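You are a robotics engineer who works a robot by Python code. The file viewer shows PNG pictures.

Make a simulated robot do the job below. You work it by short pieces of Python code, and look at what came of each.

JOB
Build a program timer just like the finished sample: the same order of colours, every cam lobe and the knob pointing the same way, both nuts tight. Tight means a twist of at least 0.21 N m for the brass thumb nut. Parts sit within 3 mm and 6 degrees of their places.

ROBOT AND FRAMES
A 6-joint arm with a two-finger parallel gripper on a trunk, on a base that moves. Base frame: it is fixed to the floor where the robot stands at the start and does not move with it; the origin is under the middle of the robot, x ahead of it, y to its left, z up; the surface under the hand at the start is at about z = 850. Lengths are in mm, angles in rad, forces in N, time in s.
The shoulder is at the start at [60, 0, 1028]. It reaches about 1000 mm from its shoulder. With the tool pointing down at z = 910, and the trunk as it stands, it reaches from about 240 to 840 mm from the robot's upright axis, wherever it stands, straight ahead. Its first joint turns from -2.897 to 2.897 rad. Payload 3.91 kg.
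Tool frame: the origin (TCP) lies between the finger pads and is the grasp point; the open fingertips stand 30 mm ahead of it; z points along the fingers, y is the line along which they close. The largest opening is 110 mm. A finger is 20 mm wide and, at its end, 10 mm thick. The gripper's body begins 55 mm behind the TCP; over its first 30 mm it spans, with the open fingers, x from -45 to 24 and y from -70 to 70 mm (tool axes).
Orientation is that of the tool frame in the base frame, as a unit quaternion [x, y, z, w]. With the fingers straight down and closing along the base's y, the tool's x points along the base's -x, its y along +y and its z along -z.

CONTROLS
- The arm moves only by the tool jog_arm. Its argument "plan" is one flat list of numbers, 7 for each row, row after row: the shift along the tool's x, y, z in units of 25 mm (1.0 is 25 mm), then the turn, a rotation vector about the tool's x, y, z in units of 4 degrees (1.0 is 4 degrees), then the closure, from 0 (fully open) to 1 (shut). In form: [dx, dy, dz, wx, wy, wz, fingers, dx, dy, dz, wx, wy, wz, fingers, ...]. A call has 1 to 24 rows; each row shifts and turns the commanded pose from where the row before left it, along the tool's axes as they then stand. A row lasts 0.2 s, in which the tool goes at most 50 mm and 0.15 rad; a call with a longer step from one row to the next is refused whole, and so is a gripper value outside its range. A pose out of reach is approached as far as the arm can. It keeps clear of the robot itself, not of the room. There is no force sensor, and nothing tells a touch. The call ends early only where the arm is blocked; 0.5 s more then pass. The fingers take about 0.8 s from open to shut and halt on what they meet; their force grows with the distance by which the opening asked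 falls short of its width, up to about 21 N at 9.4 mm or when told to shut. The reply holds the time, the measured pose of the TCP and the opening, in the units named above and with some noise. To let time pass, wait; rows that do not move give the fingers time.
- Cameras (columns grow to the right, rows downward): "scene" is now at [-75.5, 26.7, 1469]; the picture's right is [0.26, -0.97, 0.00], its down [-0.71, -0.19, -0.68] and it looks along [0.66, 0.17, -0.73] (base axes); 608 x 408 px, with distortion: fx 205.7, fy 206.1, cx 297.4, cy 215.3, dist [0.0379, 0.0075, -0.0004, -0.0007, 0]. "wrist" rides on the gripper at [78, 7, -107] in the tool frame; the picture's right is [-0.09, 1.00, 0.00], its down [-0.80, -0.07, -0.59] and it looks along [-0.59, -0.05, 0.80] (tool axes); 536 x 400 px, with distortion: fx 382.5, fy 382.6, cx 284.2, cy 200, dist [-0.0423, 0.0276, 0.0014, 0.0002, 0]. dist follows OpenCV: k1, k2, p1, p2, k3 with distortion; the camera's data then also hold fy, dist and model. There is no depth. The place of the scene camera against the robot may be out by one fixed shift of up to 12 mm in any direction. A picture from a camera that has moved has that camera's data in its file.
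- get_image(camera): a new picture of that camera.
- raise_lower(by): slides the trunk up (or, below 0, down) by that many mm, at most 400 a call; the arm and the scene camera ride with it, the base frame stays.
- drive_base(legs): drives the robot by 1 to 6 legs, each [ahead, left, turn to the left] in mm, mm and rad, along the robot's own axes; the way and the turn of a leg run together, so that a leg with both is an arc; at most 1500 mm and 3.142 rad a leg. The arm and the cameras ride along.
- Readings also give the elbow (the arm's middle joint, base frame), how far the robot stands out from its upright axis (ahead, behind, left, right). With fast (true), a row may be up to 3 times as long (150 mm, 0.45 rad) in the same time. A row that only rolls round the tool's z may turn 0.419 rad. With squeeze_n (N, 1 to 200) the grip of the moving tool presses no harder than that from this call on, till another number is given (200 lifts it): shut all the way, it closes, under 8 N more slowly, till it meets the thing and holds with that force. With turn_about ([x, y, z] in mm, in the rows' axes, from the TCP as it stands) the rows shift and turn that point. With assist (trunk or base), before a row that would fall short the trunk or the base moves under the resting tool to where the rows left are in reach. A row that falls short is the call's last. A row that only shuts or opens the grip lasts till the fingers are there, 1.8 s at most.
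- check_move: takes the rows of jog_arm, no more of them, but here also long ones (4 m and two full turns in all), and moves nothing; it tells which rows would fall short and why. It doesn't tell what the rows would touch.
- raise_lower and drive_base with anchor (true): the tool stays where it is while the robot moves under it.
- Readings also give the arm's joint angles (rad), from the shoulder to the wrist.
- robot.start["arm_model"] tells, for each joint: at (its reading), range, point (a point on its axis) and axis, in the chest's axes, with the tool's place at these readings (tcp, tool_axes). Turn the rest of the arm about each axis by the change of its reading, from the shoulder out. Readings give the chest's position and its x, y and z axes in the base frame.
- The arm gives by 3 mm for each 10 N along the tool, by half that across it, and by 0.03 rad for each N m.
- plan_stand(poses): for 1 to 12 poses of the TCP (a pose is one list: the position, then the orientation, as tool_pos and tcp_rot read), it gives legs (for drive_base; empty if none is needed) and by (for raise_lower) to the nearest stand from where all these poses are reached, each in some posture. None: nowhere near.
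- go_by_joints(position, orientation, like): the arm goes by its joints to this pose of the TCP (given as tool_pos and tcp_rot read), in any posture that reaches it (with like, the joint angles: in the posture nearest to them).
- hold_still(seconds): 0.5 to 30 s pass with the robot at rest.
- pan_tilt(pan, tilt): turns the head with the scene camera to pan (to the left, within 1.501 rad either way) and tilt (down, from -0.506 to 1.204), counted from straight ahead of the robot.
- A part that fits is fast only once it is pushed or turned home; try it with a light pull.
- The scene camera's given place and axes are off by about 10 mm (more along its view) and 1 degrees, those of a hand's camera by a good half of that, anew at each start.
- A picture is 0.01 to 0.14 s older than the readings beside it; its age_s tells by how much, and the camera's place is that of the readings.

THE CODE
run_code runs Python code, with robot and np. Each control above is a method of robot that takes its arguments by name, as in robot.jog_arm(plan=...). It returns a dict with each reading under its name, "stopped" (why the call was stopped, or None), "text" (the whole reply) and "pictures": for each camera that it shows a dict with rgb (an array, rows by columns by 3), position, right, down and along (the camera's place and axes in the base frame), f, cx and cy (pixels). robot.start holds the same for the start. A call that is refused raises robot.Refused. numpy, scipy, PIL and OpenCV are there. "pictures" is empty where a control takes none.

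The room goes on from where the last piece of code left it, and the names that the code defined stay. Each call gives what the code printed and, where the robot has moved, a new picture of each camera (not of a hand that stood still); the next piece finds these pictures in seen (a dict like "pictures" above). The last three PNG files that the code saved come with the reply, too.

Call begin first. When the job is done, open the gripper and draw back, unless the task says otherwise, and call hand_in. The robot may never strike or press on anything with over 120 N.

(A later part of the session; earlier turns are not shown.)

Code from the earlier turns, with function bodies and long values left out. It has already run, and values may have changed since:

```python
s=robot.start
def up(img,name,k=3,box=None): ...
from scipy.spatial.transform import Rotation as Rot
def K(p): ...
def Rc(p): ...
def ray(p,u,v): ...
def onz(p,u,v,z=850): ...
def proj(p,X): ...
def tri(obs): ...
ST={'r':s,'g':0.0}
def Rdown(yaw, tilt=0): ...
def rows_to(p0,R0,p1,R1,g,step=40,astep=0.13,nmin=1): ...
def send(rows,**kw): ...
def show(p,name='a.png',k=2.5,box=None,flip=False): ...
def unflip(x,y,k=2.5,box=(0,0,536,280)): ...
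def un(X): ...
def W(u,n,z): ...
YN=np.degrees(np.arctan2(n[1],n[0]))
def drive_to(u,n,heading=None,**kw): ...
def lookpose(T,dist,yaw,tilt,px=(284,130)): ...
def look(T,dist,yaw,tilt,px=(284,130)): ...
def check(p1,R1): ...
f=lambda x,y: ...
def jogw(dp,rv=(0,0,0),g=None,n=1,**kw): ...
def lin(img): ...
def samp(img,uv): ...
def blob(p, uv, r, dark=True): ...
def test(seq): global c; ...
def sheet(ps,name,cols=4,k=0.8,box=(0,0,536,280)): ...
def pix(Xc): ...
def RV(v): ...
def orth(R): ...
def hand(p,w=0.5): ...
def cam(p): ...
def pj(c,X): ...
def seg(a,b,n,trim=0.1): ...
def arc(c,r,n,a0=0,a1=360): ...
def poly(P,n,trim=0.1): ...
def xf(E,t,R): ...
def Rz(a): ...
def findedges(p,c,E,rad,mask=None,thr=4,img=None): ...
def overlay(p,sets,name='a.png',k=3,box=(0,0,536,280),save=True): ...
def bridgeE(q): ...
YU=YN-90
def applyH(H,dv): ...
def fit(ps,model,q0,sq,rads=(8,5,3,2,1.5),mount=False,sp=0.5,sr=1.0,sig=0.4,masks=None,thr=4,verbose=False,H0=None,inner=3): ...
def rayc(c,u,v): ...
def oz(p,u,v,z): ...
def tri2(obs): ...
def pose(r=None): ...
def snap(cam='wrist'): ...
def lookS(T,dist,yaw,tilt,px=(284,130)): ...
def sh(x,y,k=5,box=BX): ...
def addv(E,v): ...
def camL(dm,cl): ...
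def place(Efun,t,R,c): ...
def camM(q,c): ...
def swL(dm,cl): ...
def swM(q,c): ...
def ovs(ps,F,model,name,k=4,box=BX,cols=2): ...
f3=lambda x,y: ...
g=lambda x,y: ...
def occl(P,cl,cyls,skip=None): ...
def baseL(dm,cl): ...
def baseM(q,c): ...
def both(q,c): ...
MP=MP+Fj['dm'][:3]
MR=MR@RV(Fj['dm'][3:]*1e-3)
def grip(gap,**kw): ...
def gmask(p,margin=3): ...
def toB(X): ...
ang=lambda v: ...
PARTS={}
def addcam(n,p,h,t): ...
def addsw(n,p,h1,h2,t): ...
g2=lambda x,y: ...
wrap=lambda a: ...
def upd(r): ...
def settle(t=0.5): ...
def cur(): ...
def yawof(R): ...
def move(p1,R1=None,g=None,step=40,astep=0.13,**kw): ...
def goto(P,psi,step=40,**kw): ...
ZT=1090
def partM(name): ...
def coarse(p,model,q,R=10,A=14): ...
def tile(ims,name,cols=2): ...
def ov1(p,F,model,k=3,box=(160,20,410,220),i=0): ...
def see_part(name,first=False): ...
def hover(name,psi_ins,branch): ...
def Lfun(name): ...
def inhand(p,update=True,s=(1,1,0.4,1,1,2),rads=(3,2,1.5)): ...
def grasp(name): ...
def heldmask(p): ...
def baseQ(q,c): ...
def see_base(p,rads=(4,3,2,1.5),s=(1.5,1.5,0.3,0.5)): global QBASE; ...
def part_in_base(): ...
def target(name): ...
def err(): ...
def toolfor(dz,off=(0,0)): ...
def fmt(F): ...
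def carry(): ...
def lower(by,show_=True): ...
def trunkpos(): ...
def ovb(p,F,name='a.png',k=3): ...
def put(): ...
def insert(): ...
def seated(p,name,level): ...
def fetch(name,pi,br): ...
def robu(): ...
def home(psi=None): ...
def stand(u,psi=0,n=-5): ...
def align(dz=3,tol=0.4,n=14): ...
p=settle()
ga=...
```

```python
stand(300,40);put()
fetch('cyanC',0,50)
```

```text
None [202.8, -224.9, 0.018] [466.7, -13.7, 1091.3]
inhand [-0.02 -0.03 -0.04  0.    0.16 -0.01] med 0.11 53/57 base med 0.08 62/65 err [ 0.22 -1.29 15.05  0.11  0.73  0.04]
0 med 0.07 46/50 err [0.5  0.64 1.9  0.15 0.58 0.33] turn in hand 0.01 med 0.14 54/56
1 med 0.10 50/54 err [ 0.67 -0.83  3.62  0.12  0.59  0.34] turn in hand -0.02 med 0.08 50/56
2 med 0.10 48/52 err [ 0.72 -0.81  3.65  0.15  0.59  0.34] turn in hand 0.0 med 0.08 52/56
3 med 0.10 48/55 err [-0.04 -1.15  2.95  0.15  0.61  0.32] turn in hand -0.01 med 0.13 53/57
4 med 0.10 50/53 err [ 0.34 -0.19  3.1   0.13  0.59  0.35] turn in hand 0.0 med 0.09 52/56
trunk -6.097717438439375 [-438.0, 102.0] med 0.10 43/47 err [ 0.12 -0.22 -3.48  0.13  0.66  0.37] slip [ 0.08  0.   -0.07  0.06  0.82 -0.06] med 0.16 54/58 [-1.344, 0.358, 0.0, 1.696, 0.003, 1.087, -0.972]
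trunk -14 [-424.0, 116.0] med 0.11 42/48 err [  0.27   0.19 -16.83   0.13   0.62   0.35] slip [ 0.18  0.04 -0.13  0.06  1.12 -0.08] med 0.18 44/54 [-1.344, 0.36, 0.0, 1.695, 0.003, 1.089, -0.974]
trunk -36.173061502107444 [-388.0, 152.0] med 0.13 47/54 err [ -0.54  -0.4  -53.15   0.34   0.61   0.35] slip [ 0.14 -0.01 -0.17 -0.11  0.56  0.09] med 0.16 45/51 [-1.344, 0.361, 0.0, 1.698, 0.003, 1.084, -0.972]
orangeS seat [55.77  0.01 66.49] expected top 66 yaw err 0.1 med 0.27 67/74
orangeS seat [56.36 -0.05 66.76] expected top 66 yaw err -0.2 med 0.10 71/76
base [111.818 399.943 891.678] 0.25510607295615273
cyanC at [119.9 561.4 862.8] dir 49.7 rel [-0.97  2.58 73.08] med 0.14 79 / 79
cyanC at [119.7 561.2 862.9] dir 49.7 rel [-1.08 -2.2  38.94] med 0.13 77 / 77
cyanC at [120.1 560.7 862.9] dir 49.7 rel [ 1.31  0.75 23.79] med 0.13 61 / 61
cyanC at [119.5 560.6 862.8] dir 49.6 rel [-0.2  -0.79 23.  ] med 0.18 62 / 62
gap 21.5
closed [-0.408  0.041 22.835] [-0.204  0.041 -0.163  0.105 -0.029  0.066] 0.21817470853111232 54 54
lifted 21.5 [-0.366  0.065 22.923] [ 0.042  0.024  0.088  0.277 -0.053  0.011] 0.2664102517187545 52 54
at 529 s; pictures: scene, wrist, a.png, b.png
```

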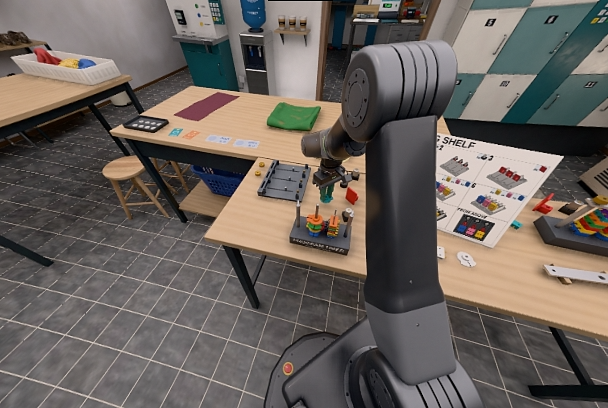

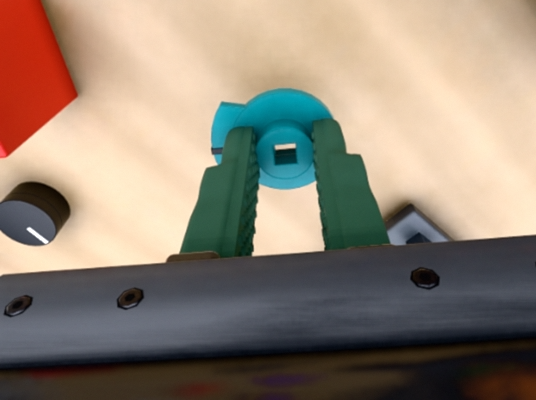

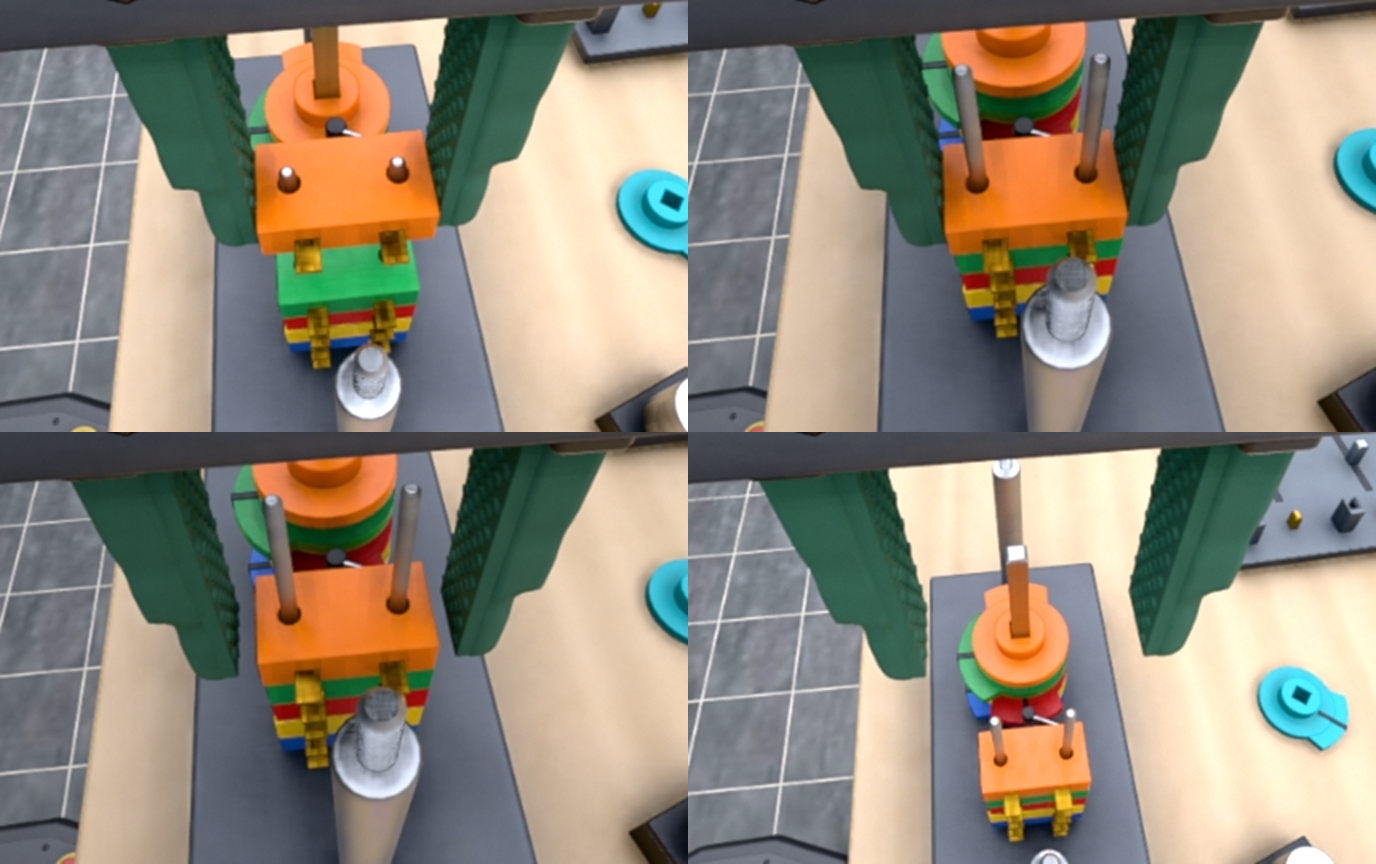

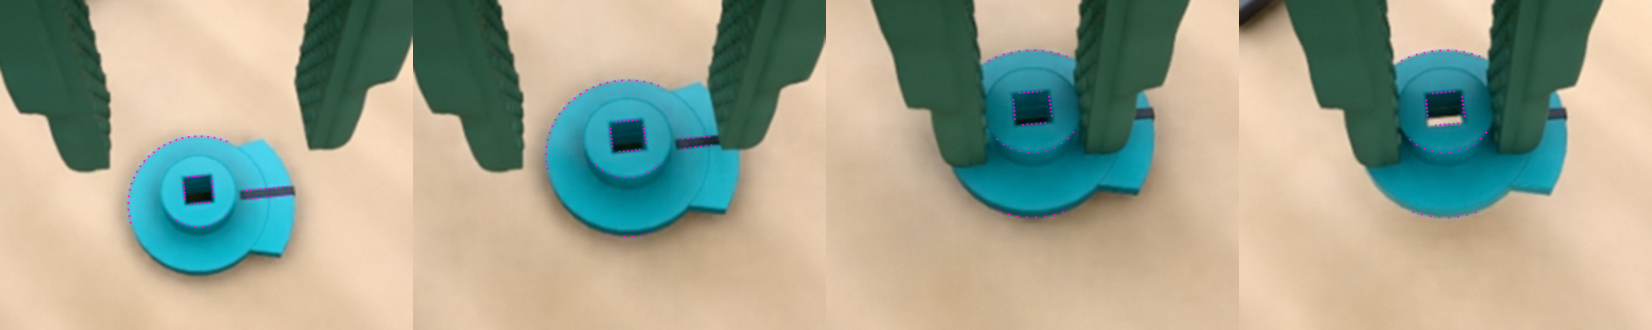

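```python
put()
stand(740)
ST['g']=0
goto(W(790,470,1130),0);v1=settle()
goto(W(800,560,1150),0);v2=settle()
sheet([v1,v2],'b.png',1,2.5)
```

```text
inhand [ 0.01  0.04  0.03  0.05 -0.01  0.14] med 0.24 48/53 base med 0.15 131/136 err [-0.77  0.68 14.83 -0.18 -0.33 -0.5 ]
0 med 0.16 126/133 err [ 0.57  0.61  4.03 -0.13 -0.32 -0.49] turn in hand 0.04 med 0.18 50/53
1 med 0.14 124/132 err [-0.89  0.43  3.42  0.18 -0.16 -0.49] turn in hand 0.01 med 0.24 51/53
2 med 0.16 125/132 err [ 0.71  0.25  2.38  0.09 -0.14 -0.42] turn in hand -0.11 med 0.17 51/53
3 med 0.14 126/133 err [-0.03 -0.26  2.92  0.08 -0.13 -0.46] turn in hand -0.01 med 0.20 49/53
trunk -5.9201362196024405 [-438.0, 102.0] med 0.13 124/130 err [-0.31  0.08 -3.03  0.07 -0.12 -0.48] slip [-0.04 -0.04 -0.1  -0.27  0.07  0.21] med 0.20 47/54 [-1.456, 0.386, 0.0, 1.588, 0.003, 1.169, 0.705]
trunk -14 [-424.0, 116.0] med 0.19 124/131 err [ -0.35   0.13 -17.15   0.08  -0.16  -0.52] slip [-0.12  0.19  0.43  0.51 -0.27  0.23] med 0.30 45/52 [-1.456, 0.384, 0.0, 1.588, 0.002, 1.171, 0.707]
trunk -40.75482470851131 [-383.0, 157.0] med 0.22 111/120 err [  0.08   0.16 -57.45   0.09  -0.13  -0.44] slip [ 0.   -0.41  0.15  0.26  0.79 -0.17] med 0.17 31/41 [-1.454, 0.382, 0.0, 1.587, 0.002, 1.175, 0.705]
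cyanC seat [-0.41  0.01 78.19] expected top 79 yaw err 0.4 med 0.28 36/43
cyanC seat [-0.19 -0.11 77.89] expected top 79 yaw err 0.0 med 0.13 59/69
base [111.597 399.555 891.57 ] 0.3018431629488063
None [505.9, -532.5, 0.024] [771.4, -311.1, 1087.3]
at 555 s; pictures: scene, wrist, a.png, b.png
```

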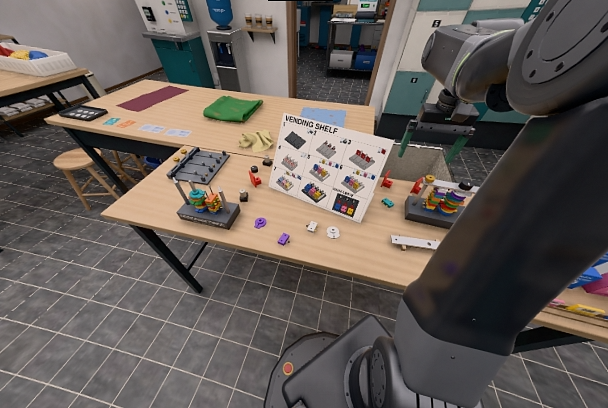

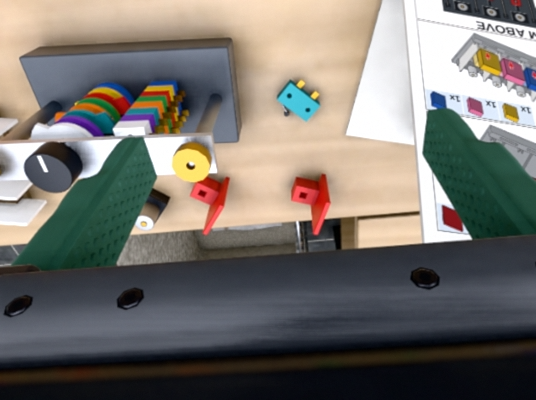

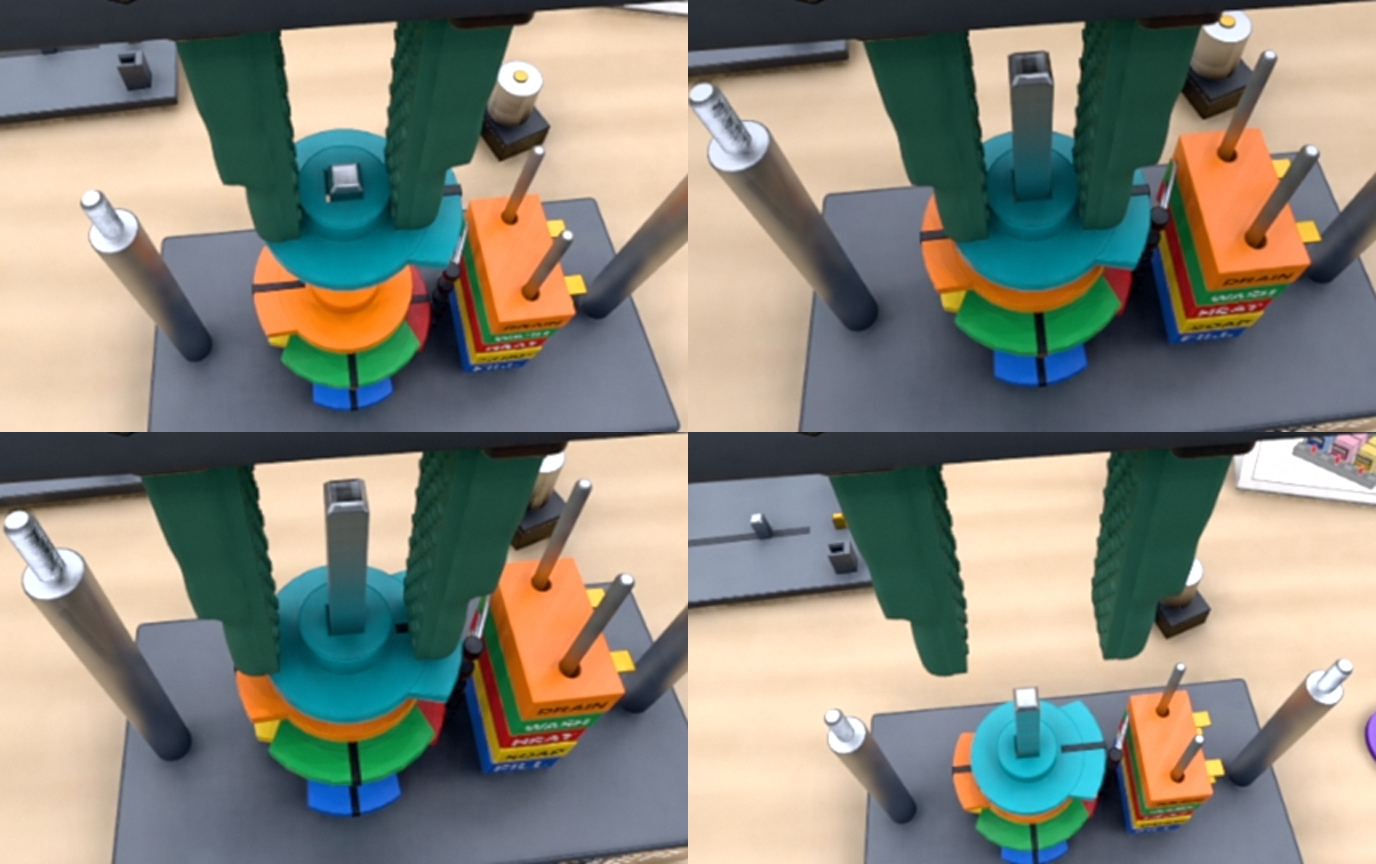

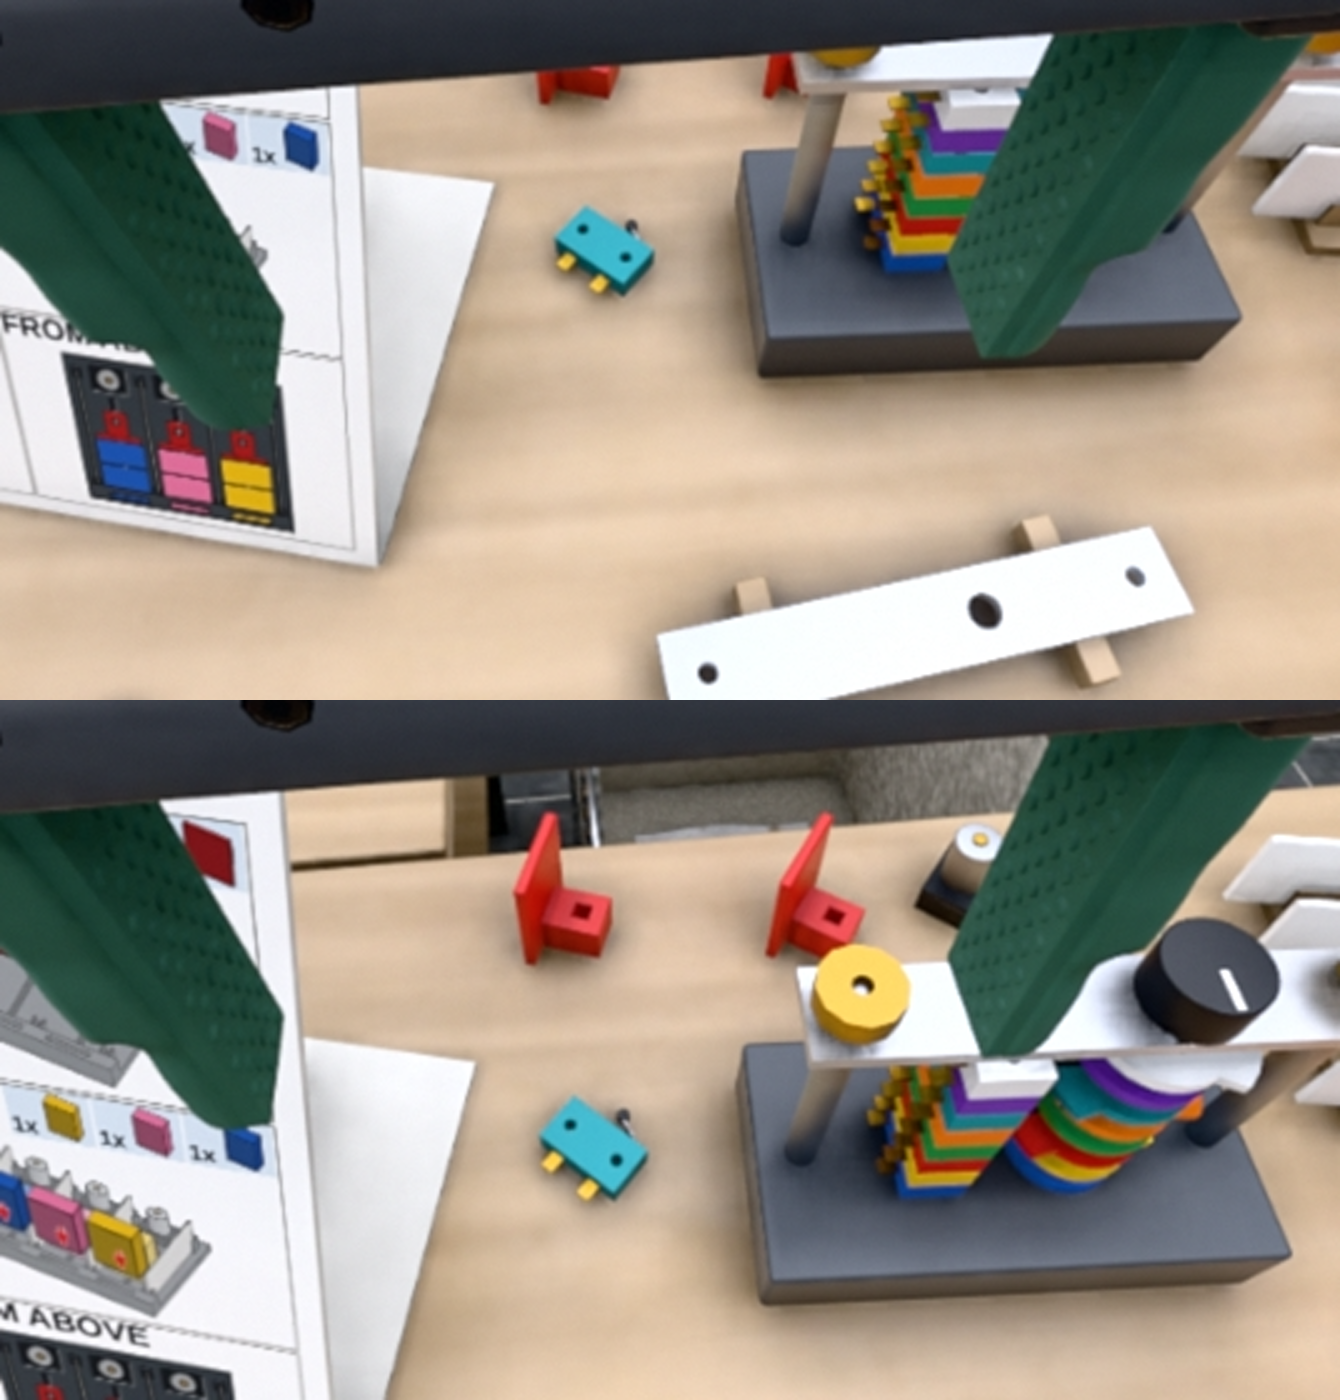

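```python
def both2(a_,b_): return tri2([(v1,*unflip(*a_)),(v2,*unflip(b_[0],b_[1]-700))])
for nme,a_,b_ in [('h1',(583,229),(570,1125)),('h2',(626,257),(616,1160)),('brFL',(800,82),(809,1060)),('baseFL',(765,340),(767,1283)),('baseBL',(742,152),(743,1046)),('cardfoot',(494,184),(476,1062)),('card1x',(318,168),(263,1174))]:
    X,e=both2(a_,b_);print(nme,un(X),e)
print('brBL',un(oz(v2,*unflip(797,268),1003)),'nut',un(oz(v2,*unflip(862,286),1020)),'post',un(oz(v2,*unflip(800,452),891)),'cardBR',un(oz(v1,*unflip(378,568),850)),'pushers',un(oz(v2,*unflip(533,264),850)),un(oz(v2,*unflip(778,258),850)))
# card's right edge as the meet of two sight planes
def plane(p,a_,b_):
    o,d1=rayc(cam(p),*a_);_,d2=rayc(cam(p),*b_);nn=np.cross(d1,d2);return nn/np.linalg.norm(nn),o
n1,o1=plane(v1,unflip(378,560),unflip(357,90));n2,o2=plane(v2,unflip(329,695),unflip(284,97))
for z in(850,950,1050,1117):
    xy=np.linalg.solve([n1[:2],n2[:2]],[n1@o1-n1[2]*z,n2@o2-n2[2]*z]);print(un(np.r_[xy,z]))
addsw('cyan',v2,unflip(570,425),unflip(616,460),unflip(570,478));print(un(PARTS['cyanS'][:3]),wrap(PARTS['cyanS'][3]-YU))
goto(W(760,400,1150),0);ST['g']=0.5
goto(W(600,330,1170),60)
upd(robot.pan_tilt(pan=1.1,tilt=0.6))
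SG=[]
move(W(520,300,1230),Rdown(YN+90,70));upd(robot.hold_still(seconds=0.5));SG.append(snap('scene'))
p_,R_=pose();move(p_,R_@RV([0,0,0.9]));upd(robot.hold_still(seconds=0.5));SG.append(snap('scene'))
move(p_,R_@RV([0,0,-0.7]));upd(robot.hold_still(seconds=0.5));SG.append(snap('scene'))
ims=[]
for q_ in SG:
    def P(L): return proj(q_,np.array(L)@q_['tR'].T+q_['tp'])
    bx=np.vstack([poly([[24,70,z],[-45,70,z],[-45,-70,z],[24,-70,z]],[8,14],0)[:,:3] for z in(-55,-85)])
    ax=[[0,0,z] for z in range(30,-240,-10)]
    c_=P([[0,0,-100]])[0].astype(int);box=(max(c_[0]-130,0),max(c_[1]-75,0),max(c_[0]-130,0)+260,max(c_[1]-75,0)+150)
    im=overlay(q_,[(P(bx),(255,0,0)),(P(ax),(255,255,0)),(P([MP]),(0,255,255))],k=4,box=box,save=False)[::-1,::-1];ims.append(im)
tile(ims,'a.png',1)
```

```text
h1 [785.069 655.009 863.073] [0.12 0.12]
h2 [803.718 637.121 863.118] [0.19 0.19]
brFL [ 859.641  607.831 1004.675] [0.04 0.04]
baseFL [854.55  574.122 889.2  ] [0.12 0.12]
baseBL [861.783 671.447 890.992] [0.06 0.06]
cardfoot [742.419 696.226 850.435] [0.14 0.14]
card1x [ 702.708  589.947 1001.659] [0.07 0.07]
brBL [ 862.934  640.476 1003.   ] nut [ 875.972  622.249 1020.   ] post [876.463 622.296 891.   ] cardBR [693.072 510.127 850.   ] pushers [771.587 748.352 850.   ] [895.191 739.289 850.   ]
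[694.76  494.345 850.   ]
[708.331 560.372 950.   ]
[ 721.901  626.4   1050.   ]
[ 730.994  670.638 1117.   ]
[794.241 646.127 863.   ] -133.87761562231543
at 570 s; pictures: scene, wrist, a.png
```

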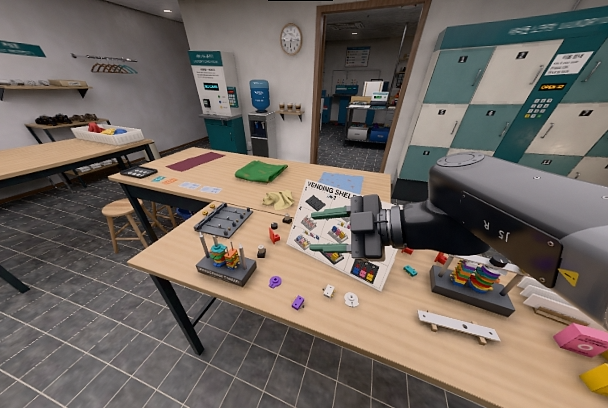

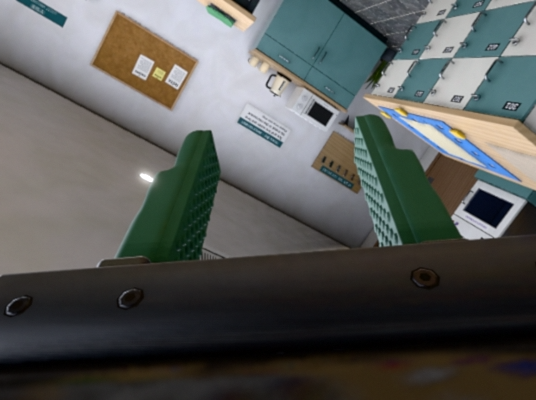

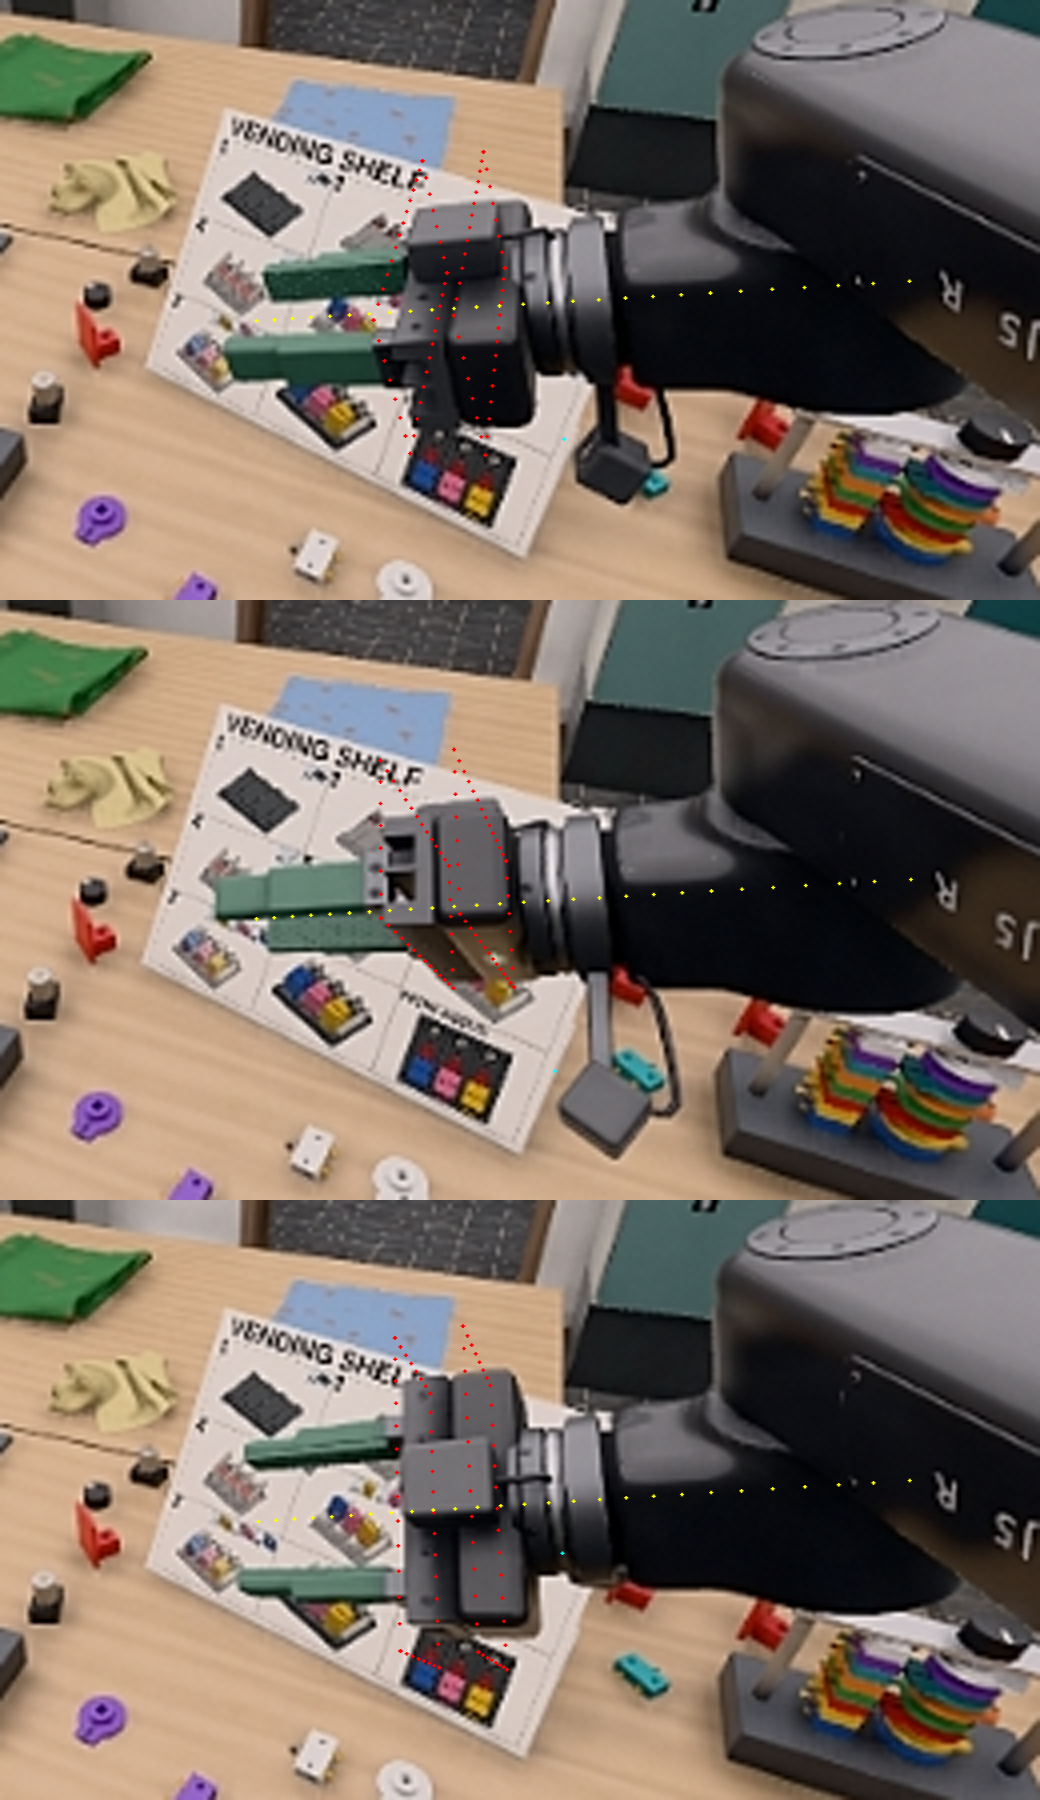

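```python
move(W(600,330,1170),Rdown(YN+60));ST['psi']=60;goto(W(770,335,ZT),0)
AM=s['arm_model'];JA=np.array(AM['at']);JP=np.array(AM['point']);JX=np.array(AM['axis']);JI=[0,1,3,4,5,6]
def fk(j,chest,hd=0.):
    R=np.eye(3);t=np.zeros(3);pts=[];axs=[]
    for i in JI:
        pts.append(R@JP[i]+t);axs.append(R@JX[i])
        Ri=RV(JX[i]/np.linalg.norm(JX[i])*(j[i]-JA[i]));t=R@(JP[i]-Ri@JP[i])+t;R=R@Ri
    C_=Rz(np.degrees(hd));return C_@(R@np.array(AM['tcp'])+t)+chest,C_@R@np.array(AM['tool_axes']).T,np.array(pts)@C_.T+chest,np.array(axs)@C_.T
r=ST['r'];print(fk(r['joint angles'],np.array(r['chest position']),r['robot x, y, heading'][2])[0],r['tool_pos'])
def ik(P,R,chest,j0,hd=0.):
    j=np.array(j0,float)
    for it in range(40):
        p_,R_,pts,axs=fk(j,chest,hd);e=np.r_[P-p_,Rot.from_matrix(R@R_.T).as_rotvec()*300]
        if np.abs(e).max()<0.05: break
        J=np.c_[np.cross(axs,p_-pts),axs*300].T;dj=np.linalg.solve(J.T@J+np.eye(6)*20,J.T@e);j[JI]+=dj*min(1,0.4/np.abs(dj).max())
    return j,pts,axs,np.abs(e).max()
def sdbox(P,c,h,R=np.eye(3)):
    q=np.abs((P-c)@R)-h;return np.linalg.norm(np.maximum(q,0),axis=1)+np.minimum(q.max(1),0)
def sdcap(P,a,b,r):
    t=np.clip((P-a)@(b-a)/((b-a)@(b-a)),0,1);return np.linalg.norm(P-a-t[:,None]*(b-a),axis=1)-r
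def sdcyl(P,c,ax,h,r):
    z=(P-c)@ax;q=np.c_[np.linalg.norm(P-c-z[:,None]*ax,axis=1)-r,np.abs(z)-h];return np.linalg.norm(np.maximum(q,0),axis=1)+np.minimum(q.max(1),0)
def grid(o,a_,b_,na,nb): return np.array([np.array(o)+np.array(a_)*i+np.array(b_)*j for i in np.linspace(0,1,na) for j in np.linspace(0,1,nb)])
OB={'card':grid(W(695,507,850),W(40,141,267),W(-200,52,0),40,25),'foot':grid(W(695,507,851),W(47,189,0),W(-60,15,0),15,4),
 'post':np.vstack([arc(W(876.4,622.3,z),6.5,8)[:,:3] for z in np.arange(890,1000,6)]),
 'bridge':np.vstack([grid(W(859.5,607.5,z),W(2.5,33,0),W(190,-12,0),6,30) for z in(998,1005)]+[arc(W(876,622,z),14.5,12)[:,:3] for z in(1010,1020)]),
 'sbase':np.vstack([grid(W(854,573,z),W(7,100,0),W(200,-13,0),16,25) for z in(870,891)]),'stack':grid(W(900,598,891),W(0,0,107),W(110,-7,0),15,15),
 'push':np.vstack([grid(W(768,745,850),W(0,0,65),W(0,45,0),6,5),grid(W(892,736,850),W(0,0,65),W(20,40,0),6,5)]),'plate':grid(W(798,438,870),W(194,19,0),W(-3,32,0),20,4)}
OBP=np.vstack(list(OB.values()));OBN=np.concatenate([[k]*len(v) for k,v in OB.items()])
def clear(P,R,pts=None,axs=None,gap=54,detail=False):
    L=(OBP-P)@R;ez=np.array([0,0,1.])
    D={'body':sdbox(L,[0,0,-74],[24,61,19]),'block':sdbox(L,[-32,0,-72],[13,18,17]),'ring':sdcyl(L,np.array([0,0,-108.]),ez,18,33),'link':sdcyl(L,np.array([0,0,-180.]),ez,55,42),
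     'cam':sdbox(L,[92,7,-123],[25,20,20],MR[:,[0,1,2]]),'brk':sdbox(L,[55,5,-128],[30,12,15]),'f1':sdbox(L,[0,gap/2+11,-21],[11,11,35]),'f2':sdbox(L,[0,-gap/2-11,-21],[11,11,35]),'t1':sdbox(L,[0,gap/2+5,20],[10,5,10]),'t2':sdbox(L,[0,-gap/2-5,20],[10,5,10])}
    if pts is not None:
        wc=P-205*R[:,2];D['j5']=sdcyl(OBP,wc,axs[4]/np.linalg.norm(axs[4]),85,50);D['fore']=sdcap(OBP,wc+(pts[3]-wc)*0.25,pts[3],85)
    if detail: return sorted([(round(float(v.min()),1),k,str(OBN[v.argmin()])) for k,v in D.items()])[:4]
    return min(v.min() for v in D.values())
Q=PARTS['cyanS'];res=[]
for us in(750,900,1050):
    chest=W(us,-5,1028)
    for dpsi in(-8,0,8):
        for tl in(0,10,20,30,40):
            for rl in(-12,-6,0,6,12):
                R=Rdown(YN-44+dpsi,tl);dd=Rz(YN-44+dpsi)[:,0];R=RV(dd*np.radians(rl))@R
                P=np.r_[Q[:2],853+10*np.sin(np.radians(tl))]-R@[0,0,30]
                j,pts,axs,e=ik(P,R,chest,[-0.7,0.9,0,1.2,0,1.0,0.5])
                if e<1: res.append((round(clear(P,R,pts,axs),1),us,dpsi,tl,rl,clear(P,R,pts,axs,detail=True)))
res.sort(key=lambda x:-x[0])
for x in res[:10]: print(x)
for x in [x for x in res if x[2]==0 and x[4]==0][:8]: print(x)
```

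```text
[ 776.846 -325.833 1088.743] [775.6, -323.9, 1090.2]
(np.float64(11.5), 900, 8, 10, 12, [(11.5, 'cam', 'card'), (13.3, 'link', 'bridge'), (13.7, 'j5', 'bridge'), (13.9, 'body', 'post')])
(np.float64(11.5), 1050, 8, 10, 12, [(11.5, 'cam', 'card'), (13.3, 'link', 'bridge'), (13.9, 'body', 'post'), (14.2, 'f2', 'sbase')])
(np.float64(9.1), 750, 8, 20, 12, [(9.1, 'cam', 'card'), (18.5, 'f2', 'sbase'), (23.6, 'j5', 'card'), (26.6, 'brk', 'card')])
(np.float64(9.1), 900, 8, 20, 12, [(9.1, 'cam', 'card'), (18.5, 'f2', 'sbase'), (26.6, 'brk', 'card'), (26.8, 'link', 'card')])
(np.float64(9.1), 1050, 8, 20, 12, [(9.1, 'cam', 'card'), (18.5, 'f2', 'sbase'), (26.6, 'brk', 'card'), (26.8, 'link', 'card')])
(np.float64(8.1), 900, 8, 30, 12, [(8.1, 'cam', 'card'), (8.8, 'j5', 'card'), (15.0, 'link', 'card'), (20.2, 'f2', 'sbase')])
(np.float64(8.1), 1050, 8, 30, 12, [(8.1, 'cam', 'card'), (13.3, 'j5', 'card'), (15.0, 'link', 'card'), (20.2, 'f2', 'sbase')])
(np.float64(7.5), 750, 8, 30, 12, [(7.5, 'j5', 'card'), (8.1, 'cam', 'card'), (15.0, 'link', 'card'), (20.2, 'f2', 'sbase')])
(np.float64(5.0), 750, 8, 20, 6, [(5.0, 'cam', 'card'), (10.8, 'link', 'card'), (11.3, 'j5', 'card'), (15.5, 'brk', 'card')])
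(np.float64(5.0), 900, 8, 20, 6, [(5.0, 'cam', 'card'), (10.8, 'link', 'card'), (15.5, 'brk', 'card'), (15.6, 'j5', 'card')])
(np.float64(-16.2), 750, 0, 20, 0, [(-16.2, 'link', 'card'), (-13.9, 'j5', 'card'), (-8.6, 'brk', 'card'), (-6.4, 'cam', 'card')])
(np.float64(-16.2), 900, 0, 20, 0, [(-16.2, 'link', 'card'), (-15.2, 'j5', 'card'), (-8.6, 'brk', 'card'), (-6.4, 'cam', 'card')])
(np.float64(-16.6), 750, 0, 40, 0, [(-16.6, 'link', 'card'), (-12.2, 'j5', 'card'), (-8.6, 'cam', 'card'), (-7.9, 'brk', 'card')])
(np.float64(-16.6), 900, 0, 40, 0, [(-16.6, 'link', 'card'), (-12.0, 'j5', 'card'), (-8.6, 'cam', 'card'), (-7.9, 'brk', 'card')])
(np.float64(-16.6), 1050, 0, 40, 0, [(-16.6, 'link', 'card'), (-10.4, 'j5', 'card'), (-8.6, 'cam', 'card'), (-7.9, 'brk', 'card')])
(np.float64(-17.0), 1050, 0, 20, 0, [(-17.0, 'j5', 'card'), (-16.2, 'link', 'card'), (-8.6, 'brk', 'card'), (-6.4, 'cam', 'card')])
(np.float64(-18.5), 1050, 0, 10, 0, [(-18.5, 'j5', 'card'), (-11.5, 'cam', 'card'), (-5.0, 'brk', 'card'), (-3.5, 'link', 'card')])
(np.float64(-23.4), 900, 0, 10, 0, [(-23.4, 'j5', 'card'), (-11.5, 'cam', 'card'), (-5.0, 'brk', 'card'), (-3.5, 'link', 'card')])
at 575 s; pictures: scene, wrist
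```

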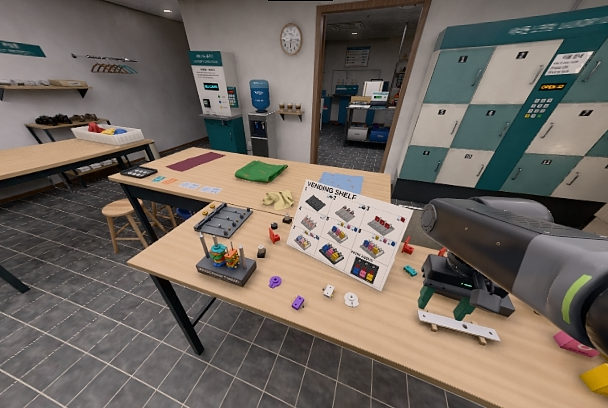

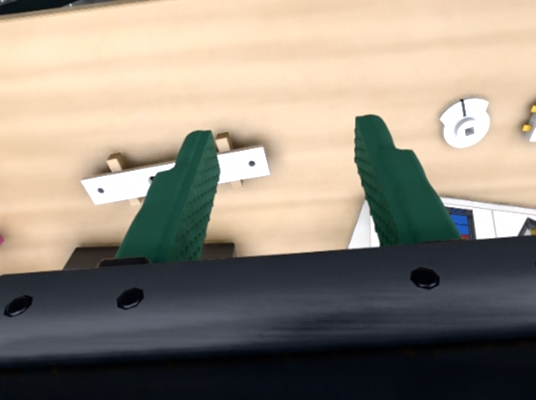

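```python
def tpose(psi,tl,rl,xy,zt=853.):
    R=Rdown(YN+psi,tl);dd=Rz(YN+psi)[:,0];R=RV(dd*np.radians(rl))@R
    low=min((R@[x,y,0])[2] for x in(-10,10) for y in(-35,35))
    return np.r_[xy[:2],zt-low]-R@[0,0,30],R
res=[]
for us in(740,850,950):
    chest=W(us,-5,1028)
    for ps in(-22,-18,-14,-10):
        for tl in(15,20,25,30,35,40,45):
            P,R=tpose(ps,tl,0,Q)
            j,pts,axs,e=ik(P,R,chest,[-0.7,0.9,0,1.2,0,1.0,0.5])
            if e<1: res.append((round(float(clear(P,R,pts,axs,62)),1),us,ps,tl,clear(P,R,pts,axs,62,detail=True),j.round(2)))
res.sort(key=lambda x:-x[0])
for x in res[:14]: print(x)
```

```text
(13.6, 740, -18, 45, [(13.6, 'body', 'card'), (15.4, 'link', 'card'), (15.9, 'f1', 'foot'), (15.9, 'f2', 'sbase')], array([-0.74,  0.85,  0.  ,  1.8 , -2.5 ,  0.34,  2.73]))
(13.6, 740, -14, 30, [(13.6, 'f2', 'sbase'), (18.0, 'body', 'card'), (18.1, 'link', 'card'), (18.3, 'f1', 'foot')], array([-0.87,  0.83,  0.  ,  1.7 , -1.01,  0.2 ,  1.31]))
(13.6, 850, -18, 45, [(13.6, 'body', 'card'), (15.4, 'link', 'card'), (15.9, 'f1', 'foot'), (15.9, 'f2', 'sbase')], array([-1.02,  0.88,  0.  ,  1.78, -2.05,  0.45,  2.51]))
(13.6, 850, -14, 30, [(13.6, 'f2', 'sbase'), (18.0, 'body', 'card'), (18.1, 'link', 'card'), (18.3, 'f1', 'foot')], array([-1.09,  0.86,  0.  ,  1.65, -0.99,  0.33,  1.47]))
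(13.6, 950, -18, 45, [(13.6, 'body', 'card'), (15.4, 'link', 'card'), (15.9, 'f1', 'foot'), (15.9, 'f2', 'sbase')], array([-1.26,  0.93,  0.  ,  1.66, -1.66,  0.54,  2.32]))
(13.6, 950, -14, 30, [(13.6, 'f2', 'sbase'), (18.0, 'body', 'card'), (18.1, 'link', 'card'), (18.3, 'f1', 'foot')], array([-1.27,  0.9 ,  0.  ,  1.52, -0.86,  0.47,  1.49]))
(13.4, 740, -14, 25, [(13.4, 'f2', 'sbase'), (17.9, 'link', 'card'), (19.1, 'f1', 'foot'), (20.4, 'body', 'post')], array([-0.9 ,  0.84,  0.  ,  1.58, -0.48,  0.35,  0.8 ]))
(13.4, 850, -14, 25, [(13.4, 'f2', 'sbase'), (17.9, 'link', 'card'), (19.1, 'f1', 'foot'), (20.4, 'body', 'post')], array([-1.1 ,  0.86,  0.  ,  1.55, -0.59,  0.43,  1.09]))
(13.4, 950, -14, 25, [(13.4, 'f2', 'sbase'), (17.9, 'link', 'card'), (19.1, 'f1', 'foot'), (20.4, 'body', 'post')], array([-1.27,  0.91,  0.  ,  1.44, -0.59,  0.55,  1.22]))
(13.1, 740, -18, 40, [(13.1, 'link', 'card'), (13.4, 'j5', 'card'), (15.0, 'body', 'card'), (15.7, 'f2', 'sbase')], array([-0.75,  0.84,  0.  ,  1.79, -2.26,  0.25,  2.5 ]))
(13.1, 850, -18, 20, [(13.1, 'link', 'card'), (13.2, 'f2', 'sbase'), (14.9, 'j5', 'card'), (19.7, 'body', 'post')], array([-1.1 ,  0.88,  0.  ,  1.45, -0.4 ,  0.57,  0.96]))
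(13.1, 950, -18, 20, [(13.1, 'link', 'card'), (13.2, 'f2', 'sbase'), (16.6, 'j5', 'card'), (19.7, 'body', 'post')], array([-1.27,  0.93,  0.  ,  1.34, -0.41,  0.67,  1.11]))
(12.9, 740, -10, 30, [(12.9, 'f2', 'sbase'), (15.4, 'body', 'card'), (19.0, 'f1', 'foot'), (22.6, 't1', 'foot')], array([-0.86,  0.83,  0.  ,  1.7 , -0.92,  0.17,  1.15]))
(12.9, 850, -10, 30, [(12.9, 'f2', 'sbase'), (15.4, 'body', 'card'), (19.0, 'f1', 'foot'), (22.6, 't1', 'foot')], array([-1.07,  0.85,  0.  ,  1.66, -0.99,  0.28,  1.39]))
at 575 s; pictures: none, as the robot has not moved
```

```python
stand(850)
chest=np.array(ST['r']['chest position']);hd=ST['r']['robot x, y, heading'][2]
j=[-1.1,0.6,0,1.6,-0.5,0.4,1.0]
for (uu,nn,zt) in[(794,420,960),(794,520,900),(794,560,885),(794,590,878),(794,620,872),(794.3,646,868),(794.3,646,853)]:
    P,R=tpose(-14,25,0,W(uu,nn,0),zt);j,pts,axs,e=ik(P,R,chest,j,hd);print(uu,nn,zt,j.round(2),round(e,2),clear(P,R,pts,axs,62,detail=True))
```

```text
None [580.3, -611.3, 0.028] [849.6, -401.3, 1090.4]
794 420 960 [-1.28  0.28  0.    2.14 -0.68  0.5   1.37] 0.0 [(97.1, 't2', 'plate'), (98.9, 't1', 'plate'), (112.9, 'f2', 'plate'), (114.0, 'f1', 'plate')]
794 520 900 [-1.14  0.58  0.    1.95 -0.82  0.36  1.39] 0.01 [(38.7, 'f1', 'card'), (40.8, 't2', 'plate'), (47.1, 'f2', 'plate'), (50.7, 't1', 'card')]
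794 560 885 [-1.11  0.67  0.    1.84 -0.77  0.36  1.3 ] 0.03 [(21.3, 'body', 'card'), (23.0, 't2', 'sbase'), (28.4, 'f1', 'card'), (29.6, 'f2', 'sbase')]
794 590 878 [-1.09  0.73  0.    1.75 -0.69  0.38  1.21] 0.0 [(11.8, 'f2', 'sbase'), (12.4, 'body', 'card'), (19.4, 't2', 'sbase'), (21.2, 'f1', 'card')]
794 620 872 [-1.08  0.78  0.    1.65 -0.62  0.41  1.11] 0.0 [(5.4, 'body', 'card'), (11.3, 'f2', 'sbase'), (22.0, 't2', 'sbase'), (28.9, 'link', 'card')]
794.3 646 868 [-1.06  0.83  0.    1.55 -0.56  0.45  1.04] 0.0 [(12.1, 'f2', 'sbase'), (15.0, 'body', 'bridge'), (17.8, 'link', 'card'), (23.8, 't2', 'sbase')]
794.3 646 853 [-1.06  0.85  0.    1.57 -0.6   0.41  1.08] 0.0 [(13.3, 'f2', 'sbase'), (18.0, 'link', 'card'), (19.1, 'f1', 'foot'), (20.4, 'body', 'post')]
at 577 s; pictures: scene, wrist
```

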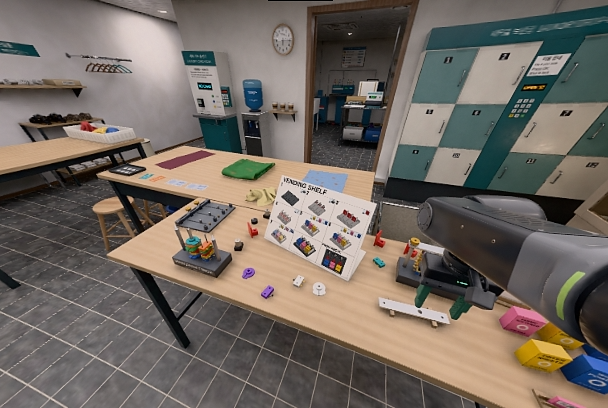

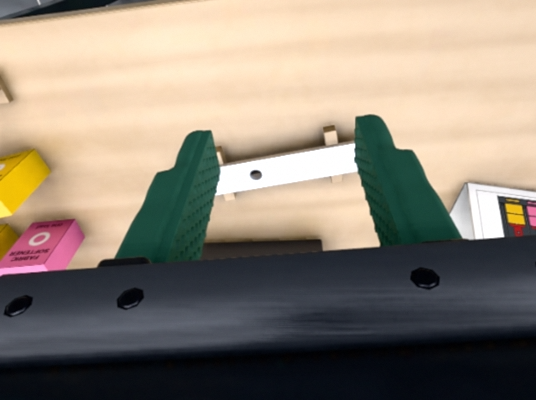

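```python
OB['sw']=np.vstack([grid(Q[:3]+Rz(Q[3])@[-12,-21,z],Rz(Q[3])@[24,0,0],Rz(Q[3])@[0,42,0],5,8) for z in(0,-10)]+[[Q[:3]+Rz(Q[3])@v for v in([19,12,-6],[19,-12,-6],[-25,0,-7])]])
OBP=np.vstack(list(OB.values()));OBN=np.concatenate([[k]*len(v) for k,v in OB.items()])
for nn in(560,575,590,600,610,620,630,638,646):
    out=[]
    for uu in(790,794,798,802,806,810,814):
        for zt in(858,864,870,876):
            for tl in(20,25):
                for ps in(-14,-22):
                    P,R=tpose(ps,tl,0,W(uu,nn,0),zt);out.append((round(float(clear(P,R,gap=24)),1),uu,zt,tl,ps))
    out.sort(reverse=True);print(nn,out[:3],[o for o in out if o[3]==25 and o[4]==-14][:3])
```

```text
560 [(28.2, 806, 876, 25, -22), (27.5, 806, 870, 25, -22), (27.5, 806, 864, 25, -22)] [(27.4, 802, 858, 25, -14), (27.0, 802, 876, 25, -14), (26.0, 802, 864, 25, -14)]
575 [(20.4, 798, 858, 25, -14), (20.3, 802, 876, 25, -14), (20.3, 798, 870, 25, -14)] [(20.4, 798, 858, 25, -14), (20.3, 802, 876, 25, -14), (20.3, 798, 870, 25, -14)]
590 [(20.2, 802, 876, 25, -14), (20.1, 802, 876, 20, -14), (19.7, 802, 858, 25, -14)] [(20.2, 802, 876, 25, -14), (19.7, 802, 858, 25, -14), (19.4, 802, 870, 25, -14)]
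600 [(17.9, 802, 870, 20, -14), (17.8, 802, 876, 20, -14), (17.8, 802, 870, 25, -14)] [(17.8, 802, 870, 25, -14), (17.7, 806, 876, 25, -14), (17.7, 802, 876, 25, -14)]
610 [(18.3, 806, 876, 25, -14), (17.7, 806, 876, 20, -14), (15.5, 806, 870, 25, -14)] [(18.3, 806, 876, 25, -14), (15.5, 806, 870, 25, -14), (15.5, 802, 870, 25, -14)]
620 [(17.0, 806, 876, 25, -14), (17.0, 806, 876, 20, -14), (15.2, 810, 876, 25, -14)] [(17.0, 806, 876, 25, -14), (15.2, 810, 876, 25, -14), (13.2, 802, 870, 25, -14)]
630 [(14.1, 806, 876, 25, -14), (14.1, 806, 876, 20, -22), (13.3, 810, 876, 25, -14)] [(14.1, 806, 876, 25, -14), (13.3, 810, 876, 25, -14), (12.2, 814, 876, 25, -14)]
638 [(13.2, 798, 876, 20, -22), (13.1, 810, 876, 25, -22), (13.1, 802, 876, 25, -22)] [(11.0, 802, 876, 25, -14), (10.7, 806, 876, 25, -14), (9.8, 810, 876, 25, -14)]
646 [(13.1, 802, 876, 25, -22), (13.0, 790, 876, 20, -14), (12.0, 806, 876, 25, -22)] [(11.3, 794, 876, 25, -14), (10.5, 790, 876, 25, -14), (9.6, 798, 876, 25, -14)]
at 577 s; pictures: none, as the robot has not moved
```

```python
ST['g']=1-24/110
move(*tpose(-14,25,0,W(796,420,0),975));ST['psi']=-14
LANE=[(800,520,895),(802,590,876),(806,615,874),(803,635,871),(794.3,646,868)]
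ps=[]
for uu,nn,zt in LANE:
    move(*tpose(-14,25,0,W(uu,nn,0),zt),step=10 if nn>530 else 20);p=settle();ps.append(p);hp,hR=cur()
    print(un(hp+hR@[0,0,30]).round(1),clear(hp,hR,gap=24,detail=True))
grip(60);p,F,M,rel=see_part('cyanS',True);tile([ov1(p,F,M,4)],'b.png',1)
sheet(ps[1:],'a.png',2,1.5)
upd(robot.pan_tilt(pan=0.85,tilt=0.8))
```

```text
[798.2 521.  900.5] [(43.7, 't2', 'plate'), (46.8, 'f2', 'plate'), (53.3, 't1', 'plate'), (55.9, 'body', 'card')]
[802.5 589.9 879.3] [(19.9, 'f2', 'sbase'), (21.3, 'body', 'card'), (29.9, 't2', 'sbase'), (30.7, 't1', 'sw')]
[805.1 614.7 878.8] [(17.3, 'body', 'card'), (18.3, 't1', 'sw'), (19.0, 'f2', 'sbase'), (24.5, 't2', 'sw')]
[803.8 636.1 874.6] [(7.8, 't1', 'sw'), (10.7, 't2', 'sw'), (13.3, 'body', 'card'), (21.0, 'f2', 'sbase')]
[793.9 645.  872.4] [(5.2, 't2', 'sw'), (6.3, 't1', 'sw'), (14.3, 'body', 'card'), (17.4, 'link', 'card')]
cyanS at [793.8 646.6 862.7] dir -133.9 rel [ 2.98  0.52 39.97] med 0.16 87 / 88
at 591 s; pictures: scene, wrist, b.png, a.png
```

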